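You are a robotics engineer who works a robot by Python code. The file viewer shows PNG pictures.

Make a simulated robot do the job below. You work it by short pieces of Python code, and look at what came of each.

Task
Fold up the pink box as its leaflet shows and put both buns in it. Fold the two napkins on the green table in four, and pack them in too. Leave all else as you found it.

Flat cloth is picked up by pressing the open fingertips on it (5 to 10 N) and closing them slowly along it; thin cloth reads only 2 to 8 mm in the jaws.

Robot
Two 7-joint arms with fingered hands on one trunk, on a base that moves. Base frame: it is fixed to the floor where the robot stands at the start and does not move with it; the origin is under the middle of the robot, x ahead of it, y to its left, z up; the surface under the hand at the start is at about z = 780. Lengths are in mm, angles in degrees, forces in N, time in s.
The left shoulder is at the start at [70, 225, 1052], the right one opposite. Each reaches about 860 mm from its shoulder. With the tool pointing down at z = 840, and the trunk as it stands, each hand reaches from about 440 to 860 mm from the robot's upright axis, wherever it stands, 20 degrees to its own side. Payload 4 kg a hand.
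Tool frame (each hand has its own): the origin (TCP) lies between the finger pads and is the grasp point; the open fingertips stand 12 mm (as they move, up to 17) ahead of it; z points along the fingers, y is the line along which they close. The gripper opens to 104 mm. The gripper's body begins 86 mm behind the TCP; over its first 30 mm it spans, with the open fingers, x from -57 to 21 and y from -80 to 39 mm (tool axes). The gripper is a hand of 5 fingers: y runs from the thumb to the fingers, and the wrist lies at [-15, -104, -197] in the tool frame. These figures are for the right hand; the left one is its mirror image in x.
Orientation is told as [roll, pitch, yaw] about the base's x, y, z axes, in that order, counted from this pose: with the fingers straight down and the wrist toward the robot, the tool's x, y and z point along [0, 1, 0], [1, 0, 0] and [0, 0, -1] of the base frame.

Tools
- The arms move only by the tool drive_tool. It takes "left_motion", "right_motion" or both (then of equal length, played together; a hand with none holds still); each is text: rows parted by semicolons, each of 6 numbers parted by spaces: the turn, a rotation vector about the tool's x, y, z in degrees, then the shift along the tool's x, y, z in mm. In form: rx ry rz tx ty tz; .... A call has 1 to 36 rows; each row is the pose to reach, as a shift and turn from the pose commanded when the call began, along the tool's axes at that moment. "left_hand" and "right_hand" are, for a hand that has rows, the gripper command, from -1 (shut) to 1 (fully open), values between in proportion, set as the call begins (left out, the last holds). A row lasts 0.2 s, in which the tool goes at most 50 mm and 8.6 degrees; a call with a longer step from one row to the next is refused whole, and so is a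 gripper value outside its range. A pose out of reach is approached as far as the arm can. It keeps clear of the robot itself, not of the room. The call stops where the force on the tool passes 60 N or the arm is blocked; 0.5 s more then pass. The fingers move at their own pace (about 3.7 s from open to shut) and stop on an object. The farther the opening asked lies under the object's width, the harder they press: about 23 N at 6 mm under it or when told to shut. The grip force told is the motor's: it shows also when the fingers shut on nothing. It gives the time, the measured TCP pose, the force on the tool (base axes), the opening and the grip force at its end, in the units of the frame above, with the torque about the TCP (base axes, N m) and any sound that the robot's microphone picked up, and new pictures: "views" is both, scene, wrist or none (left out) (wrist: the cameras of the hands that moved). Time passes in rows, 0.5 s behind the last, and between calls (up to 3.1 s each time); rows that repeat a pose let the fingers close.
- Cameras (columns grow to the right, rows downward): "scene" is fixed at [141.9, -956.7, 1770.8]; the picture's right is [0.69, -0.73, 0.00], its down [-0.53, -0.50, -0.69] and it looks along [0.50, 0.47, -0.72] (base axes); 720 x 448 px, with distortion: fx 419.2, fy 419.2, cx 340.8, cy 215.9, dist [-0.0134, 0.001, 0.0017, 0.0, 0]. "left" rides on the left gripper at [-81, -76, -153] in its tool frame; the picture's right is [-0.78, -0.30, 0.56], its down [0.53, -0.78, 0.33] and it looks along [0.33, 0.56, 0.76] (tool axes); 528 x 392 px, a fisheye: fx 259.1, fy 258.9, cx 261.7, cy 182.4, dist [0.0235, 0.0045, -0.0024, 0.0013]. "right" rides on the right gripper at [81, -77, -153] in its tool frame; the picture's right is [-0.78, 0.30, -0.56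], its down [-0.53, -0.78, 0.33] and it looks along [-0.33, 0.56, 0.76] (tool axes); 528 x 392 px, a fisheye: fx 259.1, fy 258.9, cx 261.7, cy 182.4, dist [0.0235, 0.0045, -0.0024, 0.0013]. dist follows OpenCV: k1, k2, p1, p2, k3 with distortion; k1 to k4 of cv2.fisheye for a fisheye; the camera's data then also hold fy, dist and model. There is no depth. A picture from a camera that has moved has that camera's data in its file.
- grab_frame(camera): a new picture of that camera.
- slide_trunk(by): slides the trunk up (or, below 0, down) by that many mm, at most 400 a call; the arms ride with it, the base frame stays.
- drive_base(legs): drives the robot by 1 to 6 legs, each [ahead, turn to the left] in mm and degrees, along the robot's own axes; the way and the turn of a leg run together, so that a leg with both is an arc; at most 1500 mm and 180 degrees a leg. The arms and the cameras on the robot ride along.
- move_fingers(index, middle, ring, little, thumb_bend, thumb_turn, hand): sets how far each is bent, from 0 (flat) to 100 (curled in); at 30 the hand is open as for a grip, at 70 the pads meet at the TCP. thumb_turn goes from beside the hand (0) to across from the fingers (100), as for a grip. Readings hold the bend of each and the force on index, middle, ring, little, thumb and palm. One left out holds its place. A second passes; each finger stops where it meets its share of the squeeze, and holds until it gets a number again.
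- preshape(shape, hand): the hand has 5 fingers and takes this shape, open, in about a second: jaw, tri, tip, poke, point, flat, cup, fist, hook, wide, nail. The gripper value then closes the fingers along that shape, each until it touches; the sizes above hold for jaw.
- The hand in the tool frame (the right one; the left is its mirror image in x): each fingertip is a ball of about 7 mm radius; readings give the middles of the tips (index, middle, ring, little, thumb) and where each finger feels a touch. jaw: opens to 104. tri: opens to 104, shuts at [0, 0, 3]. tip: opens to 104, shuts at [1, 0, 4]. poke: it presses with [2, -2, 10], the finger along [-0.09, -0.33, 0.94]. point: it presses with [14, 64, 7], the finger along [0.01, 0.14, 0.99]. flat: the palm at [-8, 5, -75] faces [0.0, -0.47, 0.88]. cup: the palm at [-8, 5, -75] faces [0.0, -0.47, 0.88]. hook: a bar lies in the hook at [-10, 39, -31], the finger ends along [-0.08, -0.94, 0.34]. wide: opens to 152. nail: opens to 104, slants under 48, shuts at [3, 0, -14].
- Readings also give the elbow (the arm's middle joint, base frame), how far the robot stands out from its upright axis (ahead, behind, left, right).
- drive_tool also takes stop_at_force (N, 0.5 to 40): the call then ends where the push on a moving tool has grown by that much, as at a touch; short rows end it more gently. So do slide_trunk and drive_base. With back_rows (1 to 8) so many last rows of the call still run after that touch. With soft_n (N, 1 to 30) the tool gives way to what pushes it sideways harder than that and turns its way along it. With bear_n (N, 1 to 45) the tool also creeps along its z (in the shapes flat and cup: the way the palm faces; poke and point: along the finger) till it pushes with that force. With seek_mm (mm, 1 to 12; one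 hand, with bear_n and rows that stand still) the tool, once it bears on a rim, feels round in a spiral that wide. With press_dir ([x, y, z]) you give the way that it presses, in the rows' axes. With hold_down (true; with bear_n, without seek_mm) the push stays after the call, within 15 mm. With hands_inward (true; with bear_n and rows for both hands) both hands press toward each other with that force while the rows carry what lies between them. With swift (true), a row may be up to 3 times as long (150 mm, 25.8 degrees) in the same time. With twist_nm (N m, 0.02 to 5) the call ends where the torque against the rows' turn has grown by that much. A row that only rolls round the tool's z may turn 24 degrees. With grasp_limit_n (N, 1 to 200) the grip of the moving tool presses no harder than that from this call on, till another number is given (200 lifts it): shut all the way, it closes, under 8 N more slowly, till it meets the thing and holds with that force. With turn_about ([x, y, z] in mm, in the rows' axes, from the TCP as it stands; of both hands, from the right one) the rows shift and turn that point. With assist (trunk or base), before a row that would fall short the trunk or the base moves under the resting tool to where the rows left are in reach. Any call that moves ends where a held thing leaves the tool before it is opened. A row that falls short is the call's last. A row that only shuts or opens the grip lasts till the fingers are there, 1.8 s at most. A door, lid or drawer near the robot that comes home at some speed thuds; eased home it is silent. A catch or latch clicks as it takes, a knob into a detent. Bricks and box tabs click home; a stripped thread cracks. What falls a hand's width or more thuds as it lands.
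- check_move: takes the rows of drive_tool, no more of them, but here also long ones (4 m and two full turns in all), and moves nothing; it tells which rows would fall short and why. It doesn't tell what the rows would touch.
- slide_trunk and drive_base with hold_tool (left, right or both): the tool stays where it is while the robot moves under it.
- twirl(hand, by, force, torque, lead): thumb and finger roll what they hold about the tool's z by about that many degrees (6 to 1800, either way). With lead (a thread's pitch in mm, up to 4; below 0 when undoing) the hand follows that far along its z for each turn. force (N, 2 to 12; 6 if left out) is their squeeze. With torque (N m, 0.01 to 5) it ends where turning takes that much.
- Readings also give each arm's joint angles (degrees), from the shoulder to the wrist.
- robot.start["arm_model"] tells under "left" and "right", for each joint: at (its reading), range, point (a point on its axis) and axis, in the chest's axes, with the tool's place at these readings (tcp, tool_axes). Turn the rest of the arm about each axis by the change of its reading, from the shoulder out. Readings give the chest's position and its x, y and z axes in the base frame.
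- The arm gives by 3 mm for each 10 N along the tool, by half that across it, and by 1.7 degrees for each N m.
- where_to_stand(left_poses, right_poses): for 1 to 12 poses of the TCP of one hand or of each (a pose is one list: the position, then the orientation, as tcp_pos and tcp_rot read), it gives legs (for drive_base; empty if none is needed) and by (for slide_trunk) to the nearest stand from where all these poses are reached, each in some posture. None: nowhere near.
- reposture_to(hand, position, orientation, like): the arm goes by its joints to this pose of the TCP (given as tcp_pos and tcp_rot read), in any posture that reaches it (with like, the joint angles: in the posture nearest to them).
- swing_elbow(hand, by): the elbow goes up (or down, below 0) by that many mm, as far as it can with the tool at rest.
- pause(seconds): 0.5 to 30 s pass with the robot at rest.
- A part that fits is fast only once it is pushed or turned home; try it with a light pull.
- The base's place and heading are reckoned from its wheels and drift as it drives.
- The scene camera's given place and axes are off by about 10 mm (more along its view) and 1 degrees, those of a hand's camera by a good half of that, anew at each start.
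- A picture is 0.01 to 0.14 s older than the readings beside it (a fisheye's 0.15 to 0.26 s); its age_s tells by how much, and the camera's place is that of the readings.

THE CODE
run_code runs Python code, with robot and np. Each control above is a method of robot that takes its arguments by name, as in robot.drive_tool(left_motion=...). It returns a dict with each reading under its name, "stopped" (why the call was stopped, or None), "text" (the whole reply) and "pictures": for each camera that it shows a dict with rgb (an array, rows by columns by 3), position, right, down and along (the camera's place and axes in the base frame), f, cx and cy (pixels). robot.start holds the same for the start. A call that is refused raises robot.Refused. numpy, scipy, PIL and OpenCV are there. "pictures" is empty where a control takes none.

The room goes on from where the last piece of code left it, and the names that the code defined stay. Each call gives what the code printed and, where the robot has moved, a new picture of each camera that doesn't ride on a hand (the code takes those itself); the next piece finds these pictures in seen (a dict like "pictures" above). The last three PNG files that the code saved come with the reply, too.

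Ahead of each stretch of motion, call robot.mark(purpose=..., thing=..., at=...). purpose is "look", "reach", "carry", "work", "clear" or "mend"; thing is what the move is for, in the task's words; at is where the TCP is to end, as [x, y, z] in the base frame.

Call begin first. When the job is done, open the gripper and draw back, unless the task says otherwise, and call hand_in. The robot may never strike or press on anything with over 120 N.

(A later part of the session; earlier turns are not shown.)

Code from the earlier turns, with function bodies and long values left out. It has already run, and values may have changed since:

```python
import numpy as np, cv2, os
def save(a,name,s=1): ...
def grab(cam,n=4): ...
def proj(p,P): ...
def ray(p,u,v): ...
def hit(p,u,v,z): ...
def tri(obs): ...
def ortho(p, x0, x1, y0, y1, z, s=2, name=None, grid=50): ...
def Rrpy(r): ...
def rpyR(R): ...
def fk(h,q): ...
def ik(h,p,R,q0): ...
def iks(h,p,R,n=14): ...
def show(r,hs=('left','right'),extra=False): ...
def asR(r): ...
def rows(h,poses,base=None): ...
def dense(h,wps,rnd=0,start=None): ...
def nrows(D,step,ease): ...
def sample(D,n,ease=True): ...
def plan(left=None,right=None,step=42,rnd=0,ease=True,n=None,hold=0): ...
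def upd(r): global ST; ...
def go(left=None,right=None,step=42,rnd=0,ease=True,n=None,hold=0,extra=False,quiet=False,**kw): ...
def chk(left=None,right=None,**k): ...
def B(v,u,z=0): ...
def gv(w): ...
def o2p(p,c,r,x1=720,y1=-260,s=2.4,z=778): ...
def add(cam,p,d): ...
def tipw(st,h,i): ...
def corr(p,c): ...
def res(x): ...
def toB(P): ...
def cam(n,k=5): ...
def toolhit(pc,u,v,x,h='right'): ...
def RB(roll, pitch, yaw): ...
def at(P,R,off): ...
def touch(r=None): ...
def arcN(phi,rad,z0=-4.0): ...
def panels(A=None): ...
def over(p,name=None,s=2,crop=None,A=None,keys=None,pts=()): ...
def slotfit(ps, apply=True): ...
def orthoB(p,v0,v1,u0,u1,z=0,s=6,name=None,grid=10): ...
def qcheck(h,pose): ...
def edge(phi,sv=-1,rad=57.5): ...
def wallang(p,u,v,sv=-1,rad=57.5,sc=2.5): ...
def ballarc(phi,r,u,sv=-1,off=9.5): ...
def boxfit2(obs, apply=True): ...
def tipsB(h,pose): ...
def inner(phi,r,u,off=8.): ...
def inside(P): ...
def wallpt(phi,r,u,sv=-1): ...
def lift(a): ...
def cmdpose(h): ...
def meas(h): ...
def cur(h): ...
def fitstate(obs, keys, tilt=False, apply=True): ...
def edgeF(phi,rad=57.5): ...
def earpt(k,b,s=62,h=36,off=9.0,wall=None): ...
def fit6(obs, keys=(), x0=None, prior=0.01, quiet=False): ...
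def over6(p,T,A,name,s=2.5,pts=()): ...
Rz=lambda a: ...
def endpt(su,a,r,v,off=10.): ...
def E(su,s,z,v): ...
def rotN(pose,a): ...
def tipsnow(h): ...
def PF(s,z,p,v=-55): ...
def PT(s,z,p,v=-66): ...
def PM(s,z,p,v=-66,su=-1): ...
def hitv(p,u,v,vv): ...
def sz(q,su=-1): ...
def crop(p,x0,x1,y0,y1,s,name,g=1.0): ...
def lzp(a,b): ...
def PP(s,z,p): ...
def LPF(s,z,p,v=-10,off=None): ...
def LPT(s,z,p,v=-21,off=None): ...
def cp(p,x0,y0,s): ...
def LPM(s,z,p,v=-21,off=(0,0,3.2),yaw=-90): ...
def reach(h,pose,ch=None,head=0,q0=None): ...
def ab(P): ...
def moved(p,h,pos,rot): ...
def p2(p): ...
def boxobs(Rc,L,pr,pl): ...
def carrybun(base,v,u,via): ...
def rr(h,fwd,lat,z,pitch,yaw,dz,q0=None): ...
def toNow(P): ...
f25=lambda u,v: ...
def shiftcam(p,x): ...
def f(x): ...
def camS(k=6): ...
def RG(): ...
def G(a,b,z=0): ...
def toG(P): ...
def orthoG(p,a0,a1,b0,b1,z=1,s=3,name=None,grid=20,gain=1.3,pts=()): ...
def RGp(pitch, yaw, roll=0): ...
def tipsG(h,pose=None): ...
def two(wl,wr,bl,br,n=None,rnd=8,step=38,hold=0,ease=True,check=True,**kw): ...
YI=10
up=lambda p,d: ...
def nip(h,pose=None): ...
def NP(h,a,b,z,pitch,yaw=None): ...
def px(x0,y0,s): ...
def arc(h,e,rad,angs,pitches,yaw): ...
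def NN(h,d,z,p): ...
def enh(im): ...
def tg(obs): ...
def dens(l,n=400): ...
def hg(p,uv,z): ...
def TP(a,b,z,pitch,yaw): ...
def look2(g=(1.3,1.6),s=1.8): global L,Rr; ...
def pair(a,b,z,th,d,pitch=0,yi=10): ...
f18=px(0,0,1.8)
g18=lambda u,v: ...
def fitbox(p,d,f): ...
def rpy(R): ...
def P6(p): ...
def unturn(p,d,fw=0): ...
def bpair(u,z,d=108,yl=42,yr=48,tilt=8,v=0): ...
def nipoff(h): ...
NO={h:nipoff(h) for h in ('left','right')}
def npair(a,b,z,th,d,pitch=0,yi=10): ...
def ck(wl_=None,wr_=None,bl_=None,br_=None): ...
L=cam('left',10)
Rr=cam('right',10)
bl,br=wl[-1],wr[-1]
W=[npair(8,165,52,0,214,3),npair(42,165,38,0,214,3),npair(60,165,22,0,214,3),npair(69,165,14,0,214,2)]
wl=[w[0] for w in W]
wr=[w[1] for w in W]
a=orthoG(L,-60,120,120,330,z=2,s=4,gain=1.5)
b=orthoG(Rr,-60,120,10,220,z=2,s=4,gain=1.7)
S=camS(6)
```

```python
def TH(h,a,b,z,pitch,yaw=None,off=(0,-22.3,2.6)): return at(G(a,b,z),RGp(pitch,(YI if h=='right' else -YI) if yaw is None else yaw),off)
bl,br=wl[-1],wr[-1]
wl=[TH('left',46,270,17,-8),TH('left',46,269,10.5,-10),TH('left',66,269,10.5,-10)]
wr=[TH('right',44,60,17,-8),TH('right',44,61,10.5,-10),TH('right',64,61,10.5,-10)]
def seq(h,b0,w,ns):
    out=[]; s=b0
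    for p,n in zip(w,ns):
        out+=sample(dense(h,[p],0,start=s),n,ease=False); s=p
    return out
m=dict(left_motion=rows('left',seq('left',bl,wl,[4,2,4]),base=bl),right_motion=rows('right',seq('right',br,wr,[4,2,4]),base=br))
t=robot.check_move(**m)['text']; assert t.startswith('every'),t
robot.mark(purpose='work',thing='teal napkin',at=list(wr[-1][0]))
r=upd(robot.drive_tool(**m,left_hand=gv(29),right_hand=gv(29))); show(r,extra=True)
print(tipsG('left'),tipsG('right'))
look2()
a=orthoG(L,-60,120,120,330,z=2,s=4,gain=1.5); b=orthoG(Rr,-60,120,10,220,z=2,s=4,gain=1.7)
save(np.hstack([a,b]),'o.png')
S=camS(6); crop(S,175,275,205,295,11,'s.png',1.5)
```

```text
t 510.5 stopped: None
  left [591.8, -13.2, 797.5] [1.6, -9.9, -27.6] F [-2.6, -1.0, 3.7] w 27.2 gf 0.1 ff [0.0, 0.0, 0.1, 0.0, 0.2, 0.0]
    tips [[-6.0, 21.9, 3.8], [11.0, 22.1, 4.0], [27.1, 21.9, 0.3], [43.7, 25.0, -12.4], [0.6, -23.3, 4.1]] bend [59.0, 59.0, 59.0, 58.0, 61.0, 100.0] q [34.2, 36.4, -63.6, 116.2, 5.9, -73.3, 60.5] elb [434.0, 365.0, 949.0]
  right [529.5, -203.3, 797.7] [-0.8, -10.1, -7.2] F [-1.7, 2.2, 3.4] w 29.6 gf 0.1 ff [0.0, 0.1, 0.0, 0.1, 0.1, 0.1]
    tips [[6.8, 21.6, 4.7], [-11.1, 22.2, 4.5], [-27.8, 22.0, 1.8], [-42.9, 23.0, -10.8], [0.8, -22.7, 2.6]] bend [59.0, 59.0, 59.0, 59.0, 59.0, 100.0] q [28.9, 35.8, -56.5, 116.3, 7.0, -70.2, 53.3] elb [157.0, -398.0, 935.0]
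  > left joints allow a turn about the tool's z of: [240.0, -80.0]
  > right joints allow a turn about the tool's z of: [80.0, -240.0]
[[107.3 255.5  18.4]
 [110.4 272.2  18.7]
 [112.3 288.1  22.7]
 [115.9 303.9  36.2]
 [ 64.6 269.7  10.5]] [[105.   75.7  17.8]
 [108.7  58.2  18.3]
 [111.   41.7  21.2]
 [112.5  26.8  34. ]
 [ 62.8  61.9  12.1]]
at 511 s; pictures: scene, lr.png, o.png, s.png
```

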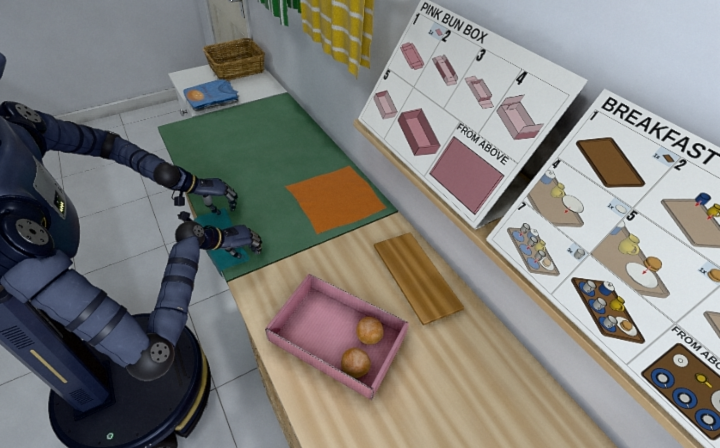

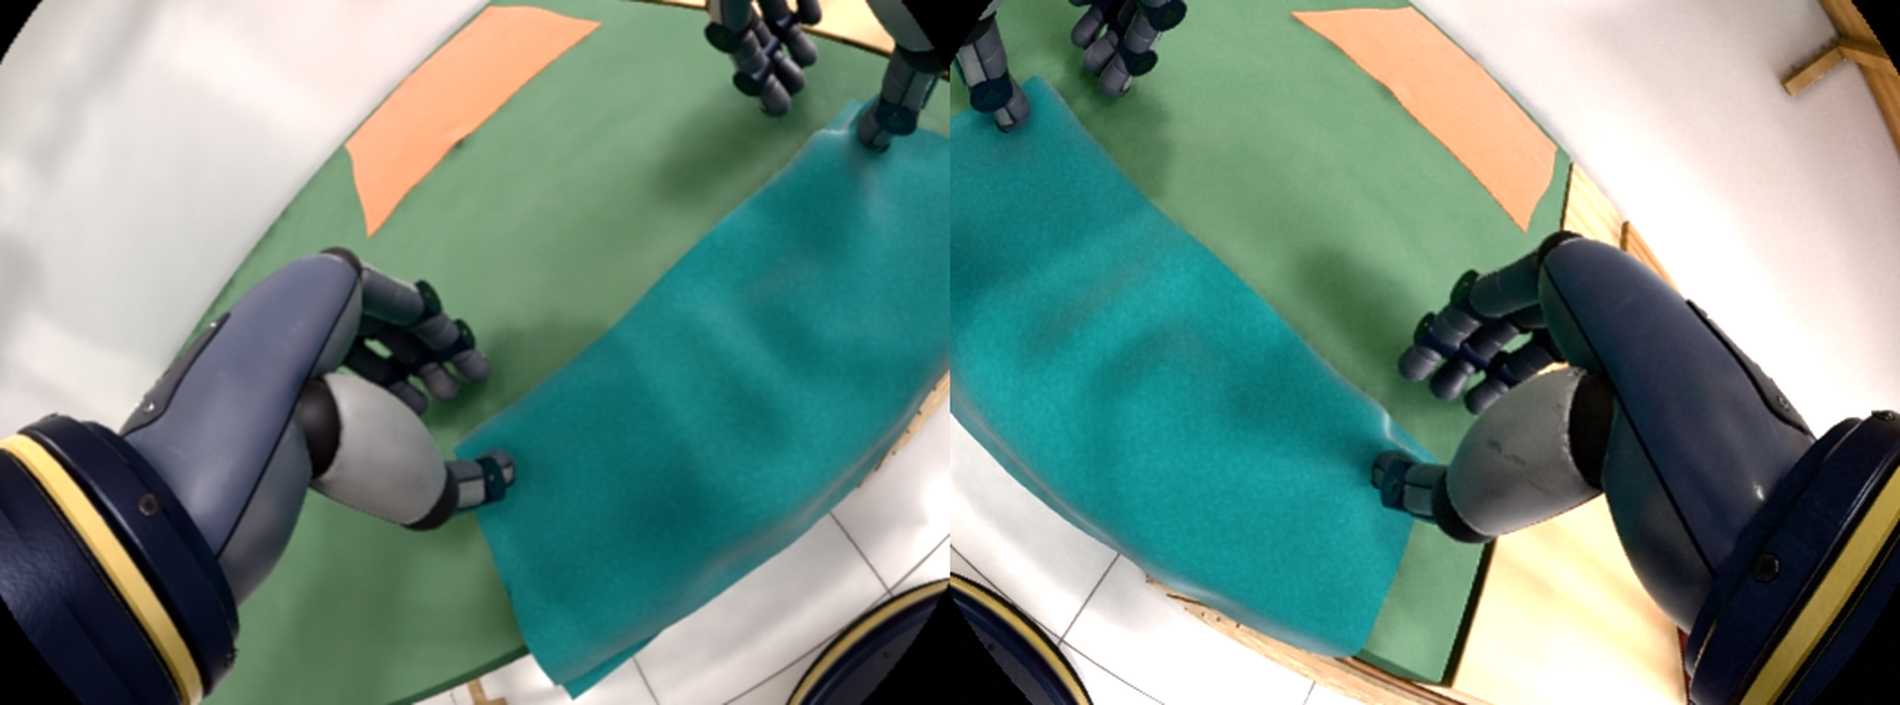

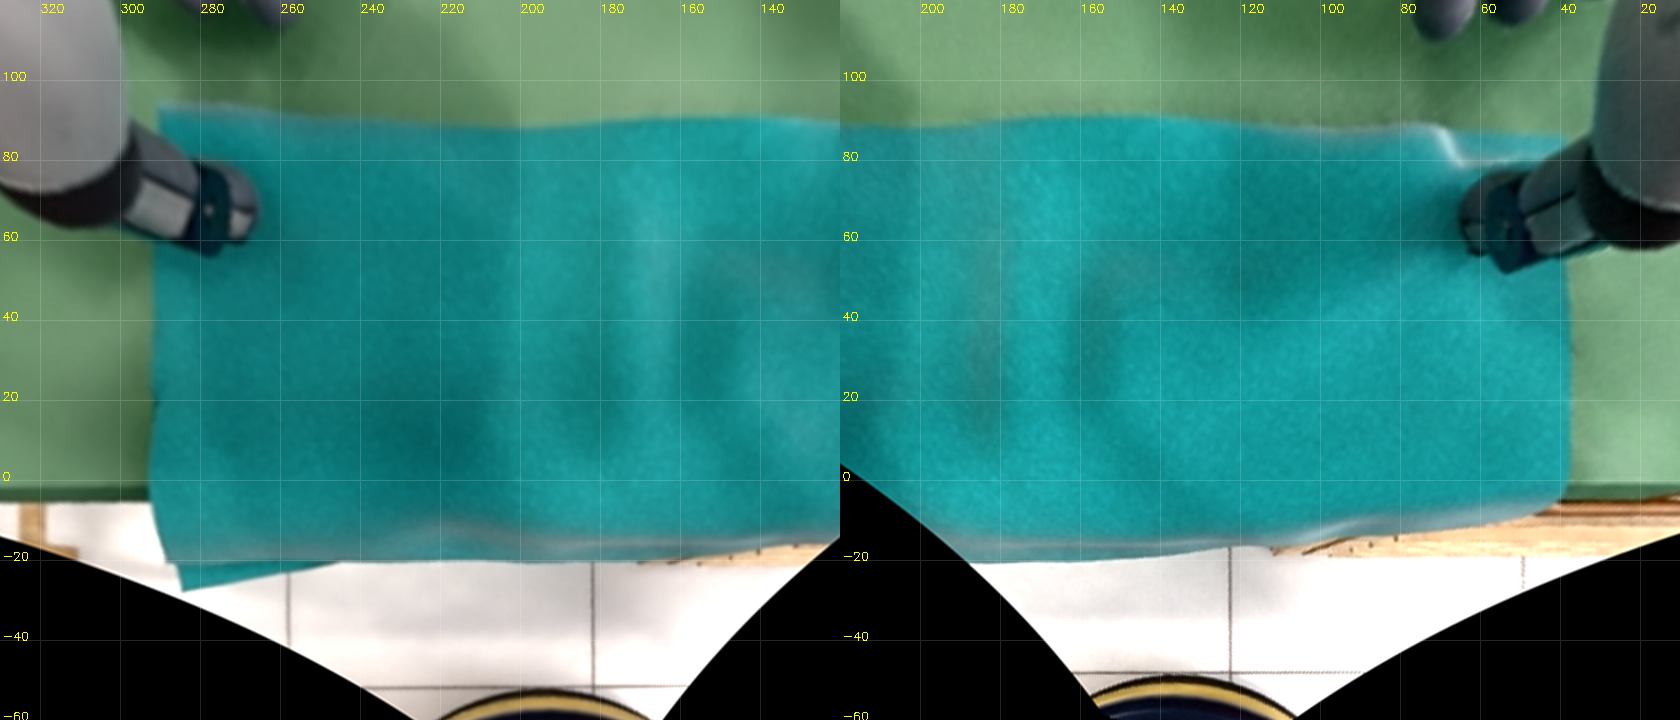

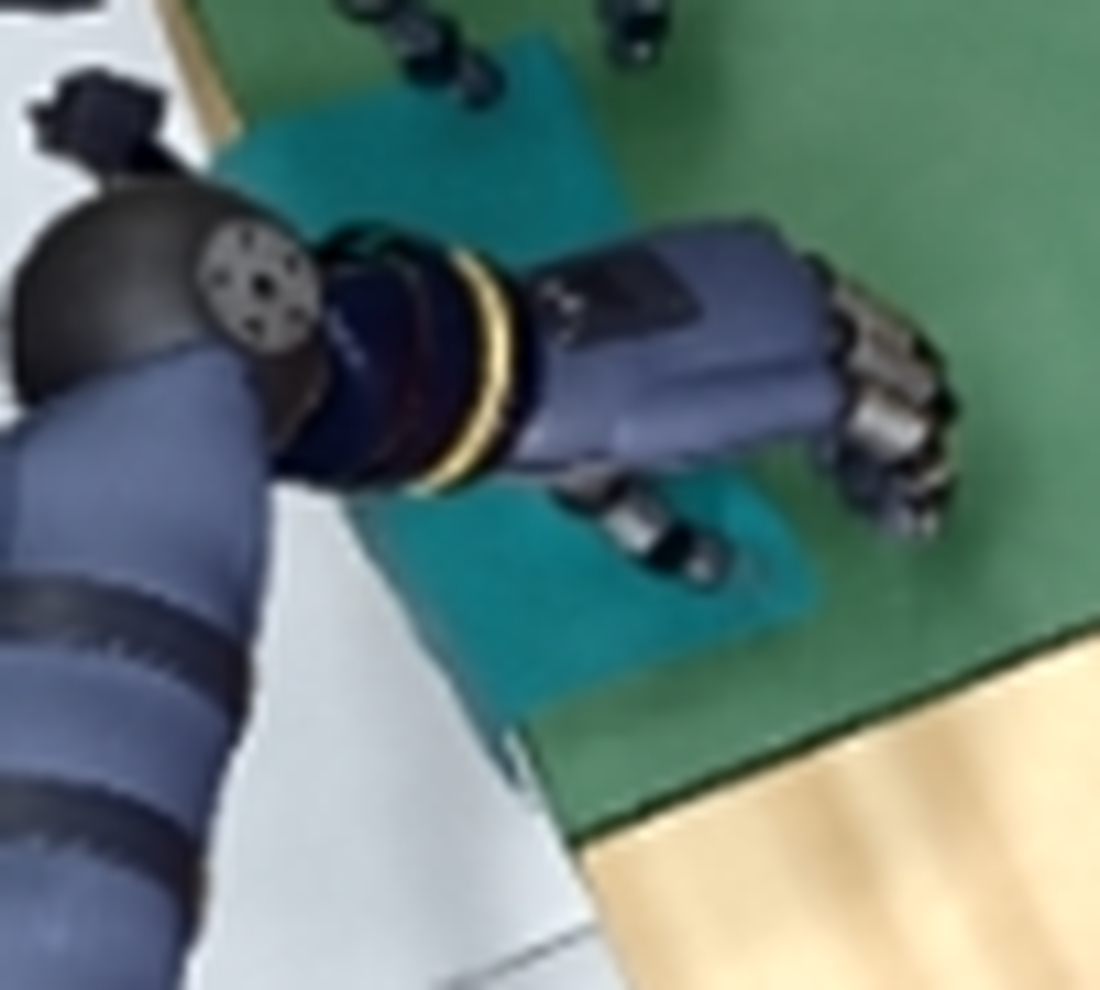

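```python
bl,br=wl[-1],wr[-1]
def ck2(wl_,wr_,step=38,rnd=8):
    Dl=dense('left',wl_,rnd,start=bl);Dr=dense('right',wr_,rnd,start=br); n=max(nrows(Dl,step,True),nrows(Dr,step,True))
    print(n,ck(sample(Dl,n),sample(Dr,n)))
for yaw in (-135,-145,-155):
    wl=[up(bl,32),TP(115,230,62,0,-70),TP(112,175,50,0,yaw)]
    wr=[up(br,32),TP(0,105,70,-22,6),TP(-52,160,28,-35,0)]
    print(yaw); ck2(wl,wr)
    print(ck(wl+[TP(80,164,13,0,yaw),TP(66,156,13,0,yaw),TP(110,164,150,0,-132)]))
```

```text
-135
25 every row is in reach
every row is in reach
-145
27 every row is in reach
every row is in reach
-155
29 every row is in reach
every row is in reach
at 511 s; pictures: scene
```

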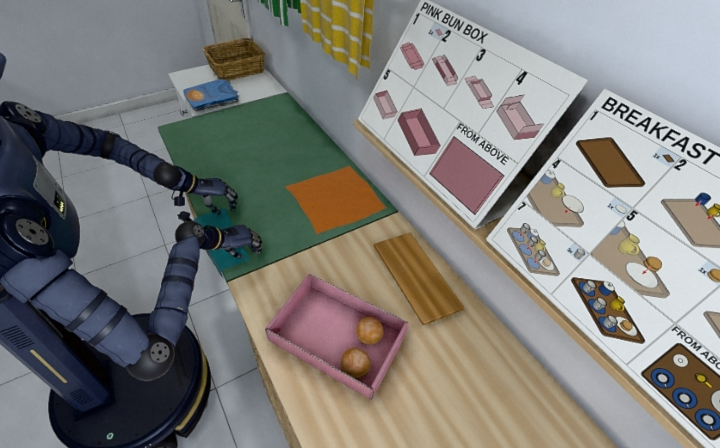

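```python
wl=[up(bl,32),TP(115,230,62,0,-70),TP(108,175,48,0,-150)]
wr=[up(br,32),TP(0,105,70,-22,6),TP(-48,160,24,-35,0)]
robot.mark(purpose='reach',thing='teal napkin',at=list(wr[-1][0]))
r=two(wl,wr,bl,br,step=45,left_hand=gv(30),right_hand=gv(52))
look2(); print(tipsG('left'),tipsG('right')); print(toG(L['position']),toG(Rr['position']))
S=camS(6); crop(S,175,275,195,285,11,'s.png',1.5)
```

```text
t 515.8 stopped: None
  left [585.6, -105.7, 827.0] [0.0, 0.2, -167.4] F [0.4, -1.1, 0.4] w 30.3 gf 0.0 ff [0.0, 0.0, 0.0, 0.0, 0.0, 0.0]
    tips [[-6.0, 21.9, 3.8], [11.0, 22.1, 4.0], [27.9, 22.7, -0.2], [43.7, 25.0, -12.4], [0.8, -21.1, 2.5]] bend [59.0, 59.0, 58.0, 58.0, 58.0, 100.0] q [69.0, 6.0, -75.4, 49.4, 101.5, -96.4, -106.7] elb [521.0, 161.0, 1058.0]
  right [432.2, -73.5, 803.0] [1.0, -34.8, -17.8] F [0.9, -2.0, 1.0] w 52.4 gf 0.0 ff [0.0, 0.1, 0.0, 0.1, 0.0, 0.0]
    tips [[6.2, 32.9, 3.6], [-10.9, 32.5, 4.4], [-27.8, 33.7, 1.2], [-42.6, 35.1, -12.0], [0.3, -35.1, 2.9]] bend [50.0, 50.0, 50.0, 50.0, 50.0, 100.0] q [10.1, 22.9, -79.2, 122.1, -56.0, -85.0, 77.6] elb [98.0, -305.0, 865.0]
  > left joints allow a turn about the tool's z of: [70.0, -260.0]
  > right joints allow a turn about the tool's z of: [70.0, -230.0]
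[[ 86.5 169.3  44.1]
 [ 94.9 154.5  43.9]
 [102.9 139.6  48.1]
 [108.8 124.7  60.3]
 [127.1 185.   45.6]] [[-18.5 165.6  39.9]
 [-18.3 148.5  38.8]
 [-19.  131.5  41.8]
 [-25.3 116.5  53.3]
 [-74.7 159.8   1.6]]
[133.45182657 284.97142068 207.01920642] [-193.82454902  236.08245547  106.23140528]
at 516 s; pictures: scene, lr.png, s.png
```

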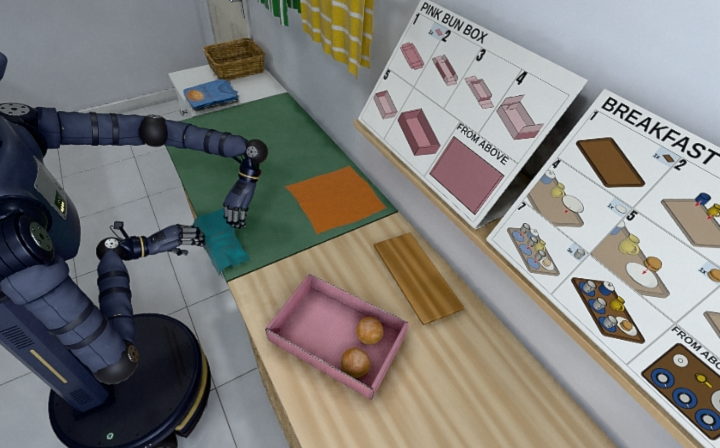

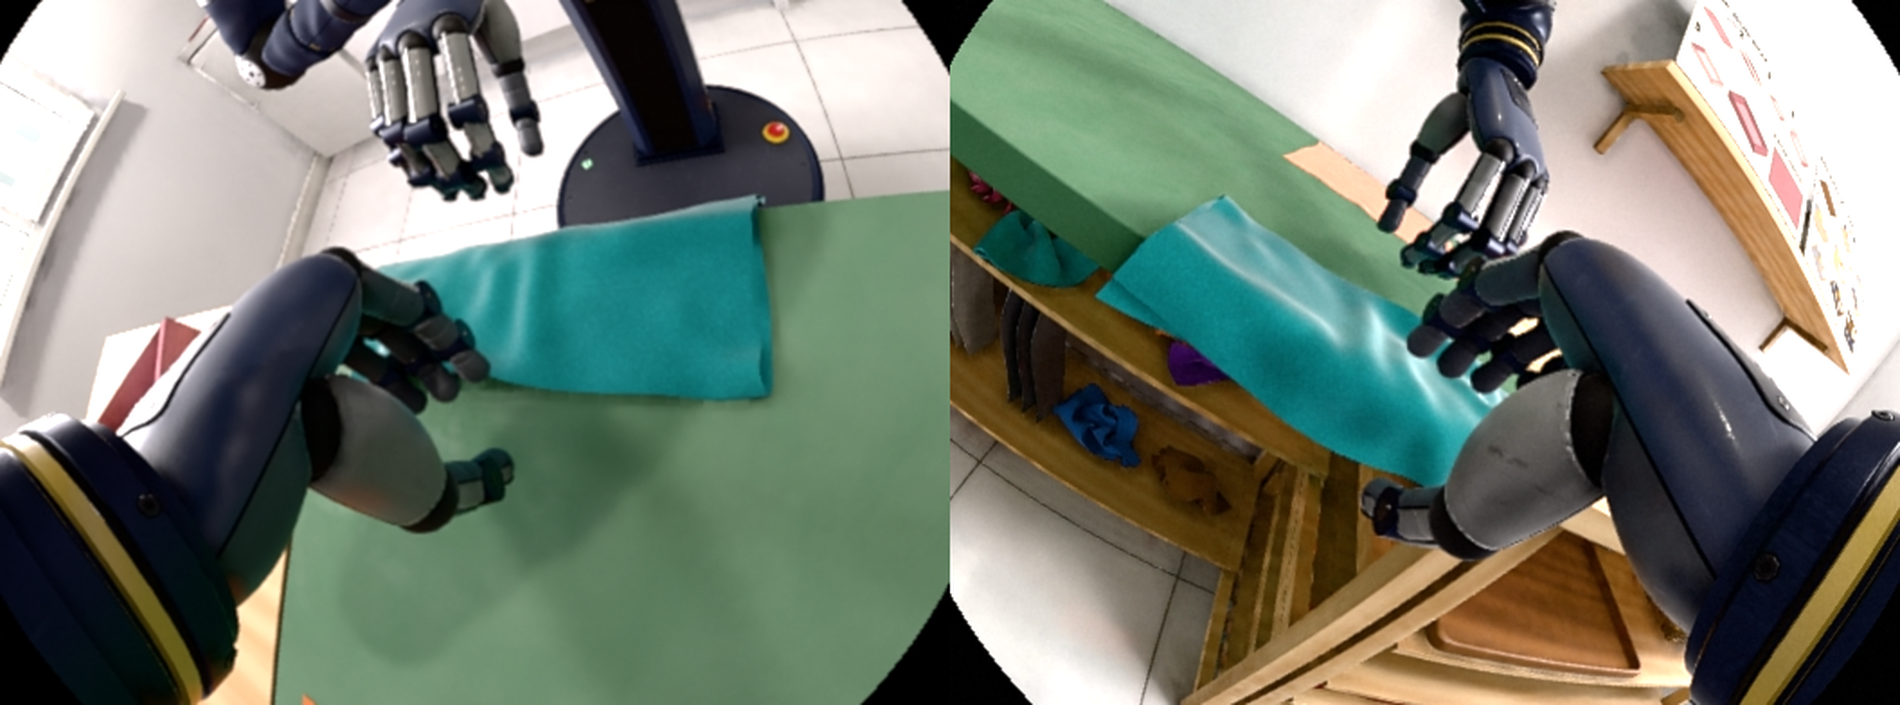

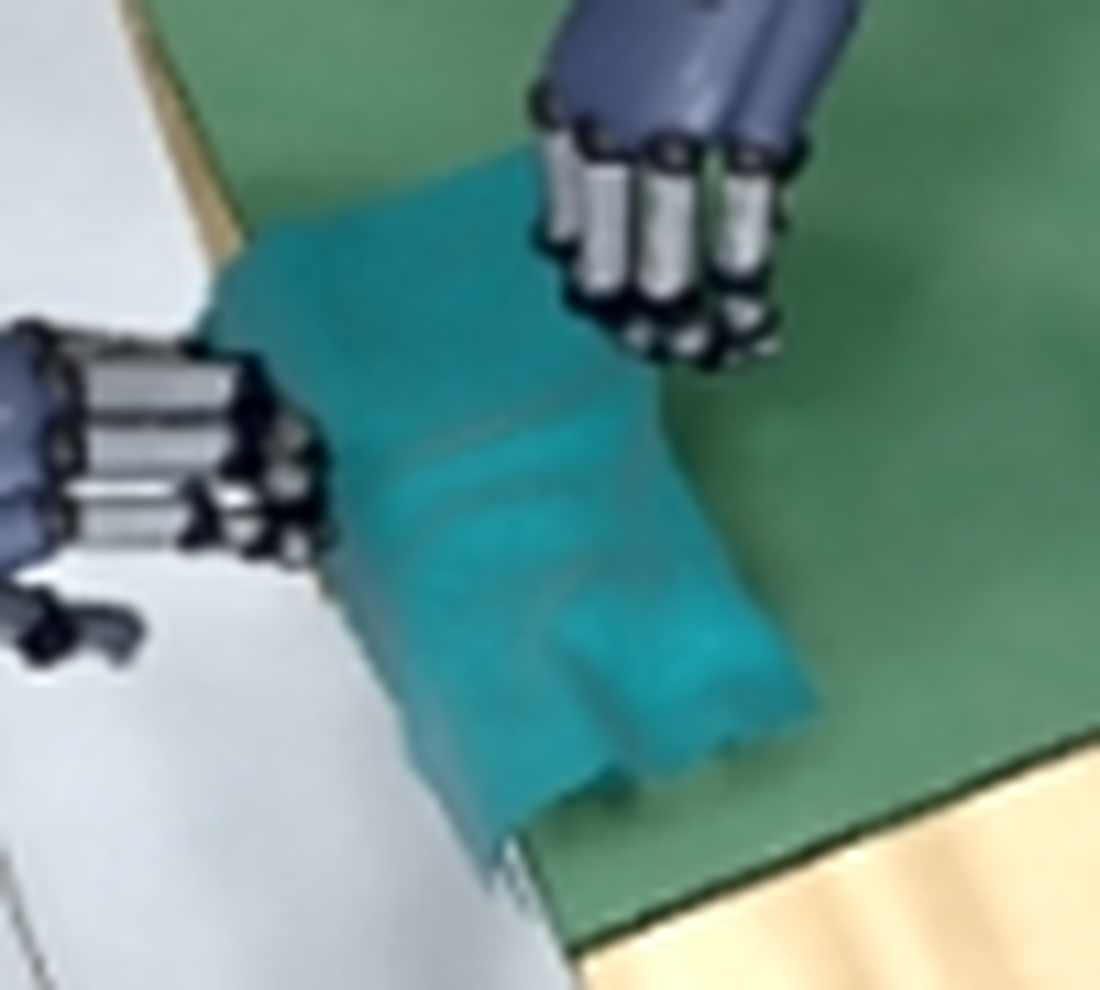

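```python
L=cam('left',10); Rr=cam('right',10)
a=np.clip(np.asarray(Rr['rgb'],float)[95:295,60:320]*1.7,0,255).astype(np.uint8)
save(enh(cv2.resize(a,None,fx=6,fy=6,interpolation=cv2.INTER_CUBIC)),'r.png')
def rayG(p,uv): return toG(p['position']),RG().T@ray(p,*uv)
def onA(p,uv,a): o,d=rayG(p,uv); return (o+d*(a-o[0])/d[0]).round(1)
def onZ(p,uv,z): o,d=rayG(p,uv); return (o+d*(z-o[2])/d[2]).round(1)
for q in [(1096,295),(1160,328),(1215,365),(1270,412),(1320,446),(1380,468),(1430,486)]:
    print(q,[onA(Rr,g18(*q),a)[1:].tolist() for a in (-12,-18,-24)])
for q in [(700,204),(620,219),(560,229),(510,240),(450,250),(400,262)]:
    print(q,[onZ(L,f18(*q),z)[:2].tolist() for z in (0,-8,-16)])
print('table lower edge',onA(Rr,g18(1000,210),0),onA(Rr,g18(1090,262),0),'top edge',onA(Rr,g18(1000,140),0),onA(Rr,g18(1140,233),0))
print('loop',[hg(L,f18(*q),8) for q in [(768,398),(700,400),(600,396),(520,385),(492,378)]])
```

```text
(1096, 295) [[301.9, -34.7], [299.7, -30.1], [297.6, -25.4]]
(1160, 328) [[266.0, -29.9], [265.0, -25.4], [264.0, -21.0]]
(1215, 365) [[234.5, -31.1], [234.5, -26.6], [234.6, -22.1]]
(1270, 412) [[199.5, -38.8], [200.7, -34.1], [201.9, -29.3]]
(1320, 446) [[167.9, -42.6], [170.2, -37.7], [172.4, -32.8]]
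(1380, 468) [[133.9, -37.2], [137.3, -32.4], [140.6, -27.7]]
(1430, 486) [[102.9, -32.9], [107.3, -28.3], [111.7, -23.7]]
(700, 204) [[-7.2, 264.1], [-12.6, 263.3], [-18.1, 262.5]]
(620, 219) [[-5.5, 220.2], [-10.8, 217.7], [-16.2, 215.2]]
(560, 229) [[-5.6, 184.5], [-10.9, 180.6], [-16.3, 176.7]]
(510, 240) [[-4.2, 151.8], [-9.5, 146.6], [-14.9, 141.5]]
(450, 250) [[-5.5, 106.4], [-10.8, 99.5], [-16.2, 92.6]]
(400, 262) [[-4.2, 62.1], [-9.5, 53.4], [-14.8, 44.8]]
table lower edge [  0.  378.4 -36.3] [  0.  315.8 -29.4] top edge [  0.  392.3  -3.1] [  0.  297.5  -0.3]
loop [[94.1, 289.7], [94.1, 260.9], [91.8, 215.4], [86.3, 173.2], [82.5, 156.2]]
at 516 s; pictures: r.png
```

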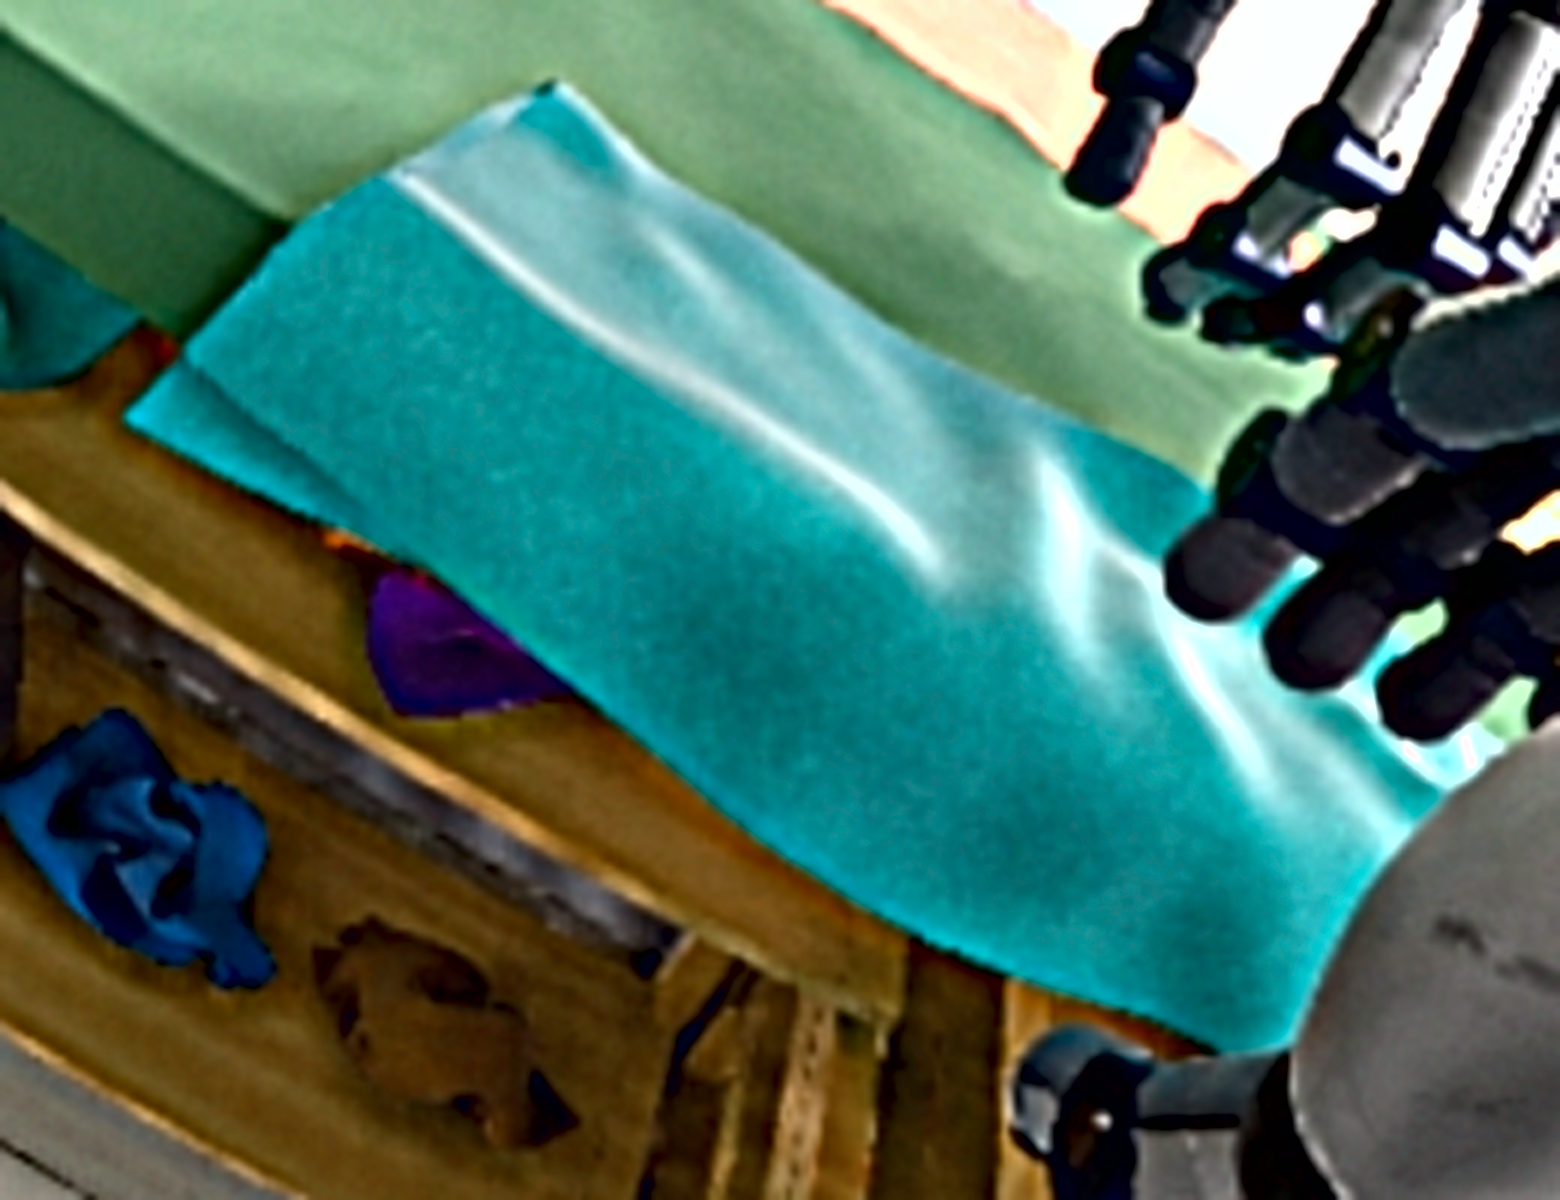

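```python
bl,br=wl[-1],wr[-1]
yd=np.array([np.cos(np.radians(-150)),np.sin(np.radians(-150))])
F=np.array([71,161.5])+7*yd; T0=F-22*yd; T1=F-5*yd; print(T0,T1)
wl=[TP(*T0,26,0,-150),TP(*T0,13,0,-150)]
robot.mark(purpose='reach',thing='teal napkin',at=list(wl[-1][0]))
m=rows('left',sample(dense('left',wl,4,start=bl),5),base=bl)
r=upd(robot.drive_tool(left_motion=m)); show(r,['left'],True); print(tipsG('left'))
bl=wl[-1]; wl=[TP(*T1,13,0,-150)]
robot.mark(purpose='work',thing='teal napkin',at=list(wl[-1][0]))
r=upd(robot.drive_tool(left_motion=rows('left',seq('left',bl,wl,[5])+[wl[-1]]*2,base=bl),left_hand=-1)); show(r,['left'],True); print(tipsG('left'))
look2()
S=camS(6); crop(S,175,275,195,285,11,'s.png',1.5)
```

```text
[ 83.99038106 169.        ] [ 69.26794919 160.5       ]
t 517.2 stopped: None
  left [560.6, -104.4, 792.7] [0.0, 0.2, -167.3] F [0.5, -3.0, 3.4] w 30.3 gf 0.0 ff [0.0, 0.0, 0.1, 0.1, 0.0, 0.0]
    tips [[-6.2, 20.6, 4.2], [11.0, 21.1, 2.3], [27.7, 22.3, 0.2], [43.7, 25.0, -12.4], [0.8, -21.1, 2.5]] bend [59.0, 59.0, 59.0, 58.0, 58.0, 100.0] q [64.7, 7.3, -76.1, 54.0, 99.4, -92.7, -104.9] elb [514.0, 171.0, 1035.0]
  > left joints allow a turn about the tool's z of: [80.0, -250.0]
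[[ 63.3 163.7   9.4]
 [ 71.6 148.6  11.3]
 [ 78.9 133.6  13.4]
 [ 84.6 118.4  26. ]
 [102.8 178.7  11.3]]
t 519.1 stopped: None
  left [544.2, -108.4, 793.6] [0.1, 0.2, -167.4] F [-20.5, -10.9, 9.5] w 0.0 gf 23.5 ff [0.0, 0.0, 0.1, 0.0, 0.8, 0.0]
    tips [[-7.8, 3.2, 3.5], [10.8, 2.4, 3.7], [28.7, 0.3, 0.0], [41.4, 2.3, -12.0], [0.0, -7.8, 5.2]] bend [70.0, 71.0, 72.0, 72.0, 70.0, 100.0] q [63.7, 8.2, -76.1, 58.6, 98.9, -91.6, -101.5] elb [513.0, 176.0, 1030.0]
  > left joints allow a turn about the tool's z of: [80.0, -190.0]
[[ 63.1 165.1  11.1]
 [ 73.2 149.5  10.9]
 [ 84.  135.   14.6]
 [ 88.6 123.1  26.7]
 [ 76.6 163.9   9.4]]
at 520 s; pictures: scene, lr.png, s.png
```

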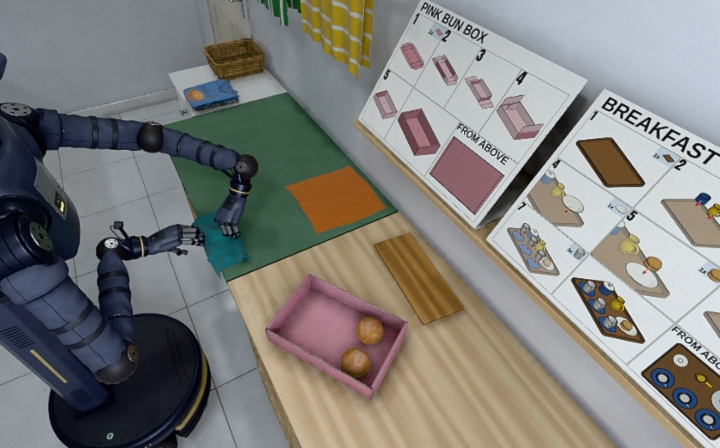

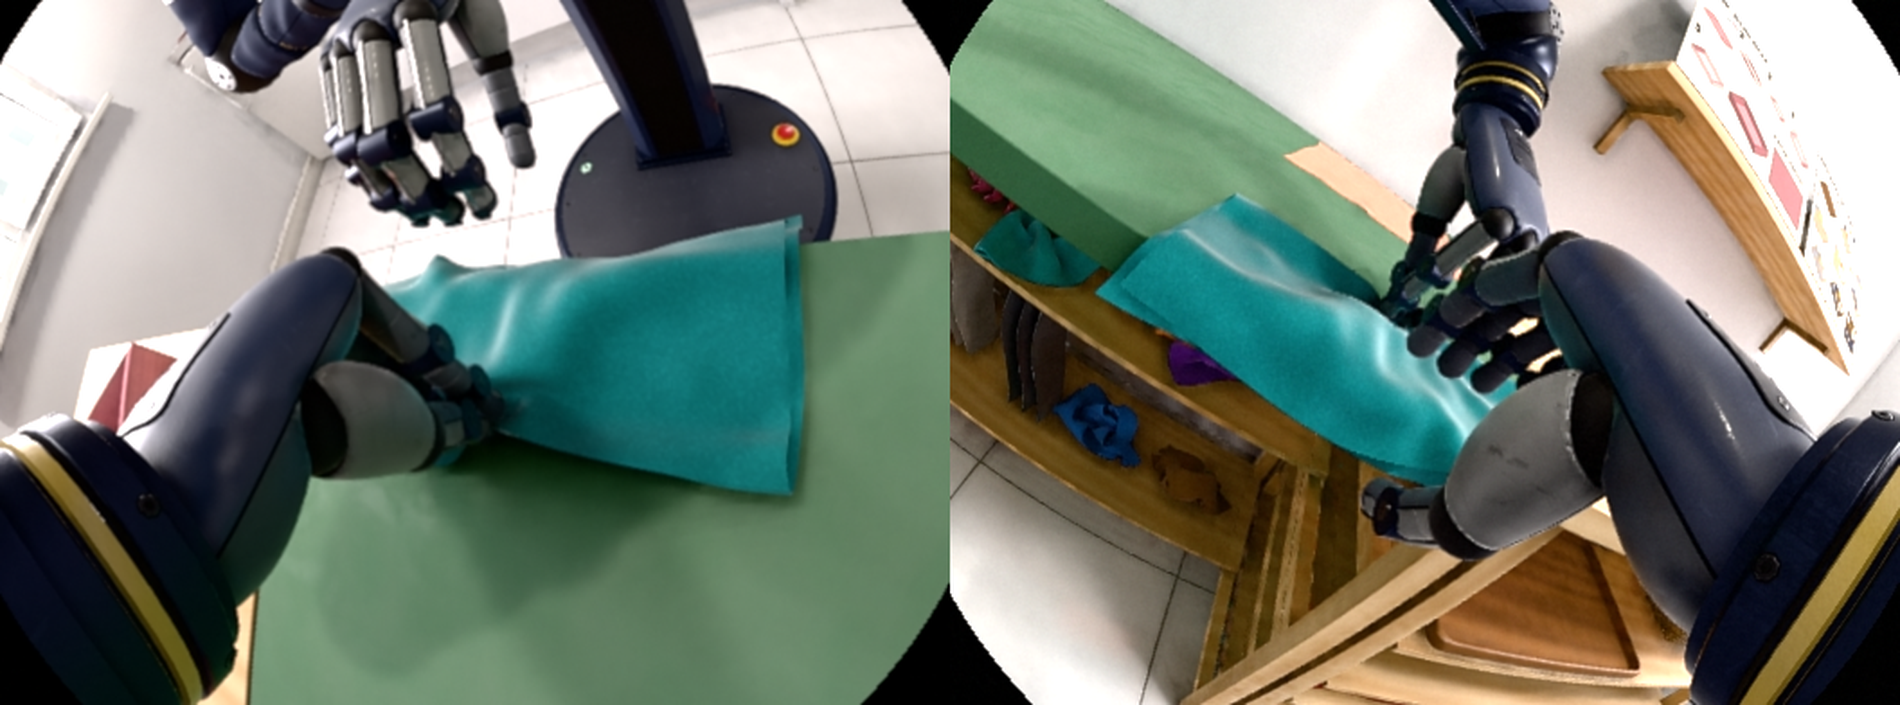

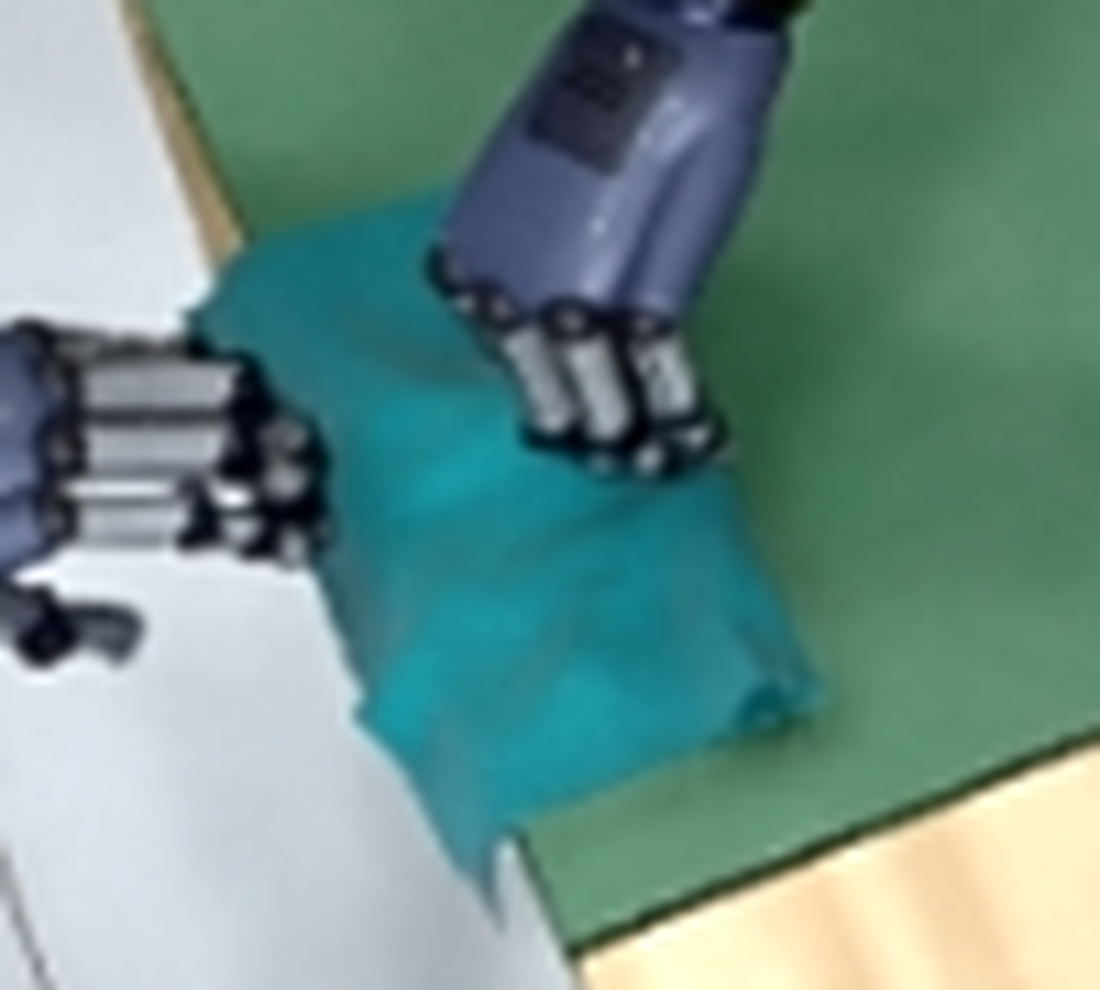

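```python
NO['left']=nipoff('left'); print(NO['left'],nip('left'))
bl=wl[-1]; n0=nip('left',bl)
wl=[NP('left',n0[0]+3,n0[1],15,3,-150),NP('left',n0[0]+19,n0[1],15,15,-150)]
robot.mark(purpose='work',thing='teal napkin',at=list(wl[-1][0]))
r=upd(robot.drive_tool(left_motion=rows('left',sample(dense('left',wl,3,start=bl),6),base=bl))); show(r,['left'],True); print(tipsG('left'),nip('left'))
look2()
S=camS(6); crop(S,175,275,195,285,11,'s.png',1.5)
a=np.clip(np.asarray(Rr['rgb'],float)[95:295,60:320]*1.7,0,255).astype(np.uint8)
save(enh(cv2.resize(a,None,fx=6,fy=6,interpolation=cv2.INTER_CUBIC)),'r.png')
```

```text
[ 0.   -2.46  4.  ] [ 71.9 161.2  10.6]
t 521.5 stopped: None
  left [561.7, -111.8, 799.0] [-6.9, -12.0, -166.8] F [0.7, -1.8, -1.2] w 0.0 gf 22.7 ff [0.0, 0.0, 0.0, 0.1, 0.1, 0.0]
    tips [[-6.6, -1.1, 2.7], [12.7, 1.8, 5.1], [28.7, 0.3, 0.0], [41.4, 2.3, -12.0], [2.7, 5.6, 1.2]] bend [72.0, 71.0, 72.0, 72.0, 70.0, 100.0] q [69.3, -11.0, -79.8, 12.9, 108.5, -106.7, -121.8] elb [481.0, 71.0, 1062.0]
  > left joints allow a turn about the tool's z of: [0.0, -260.0]
[[ 84.6 168.3  17.9]
 [ 91.  150.1  13.9]
 [101.2 137.1  16.7]
 [108.6 125.1  27.3]
 [ 83.8 156.9  19.7]] [ 88.6 163.3  15.6]
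at 522 s; pictures: scene, lr.png, s.png, r.png
```

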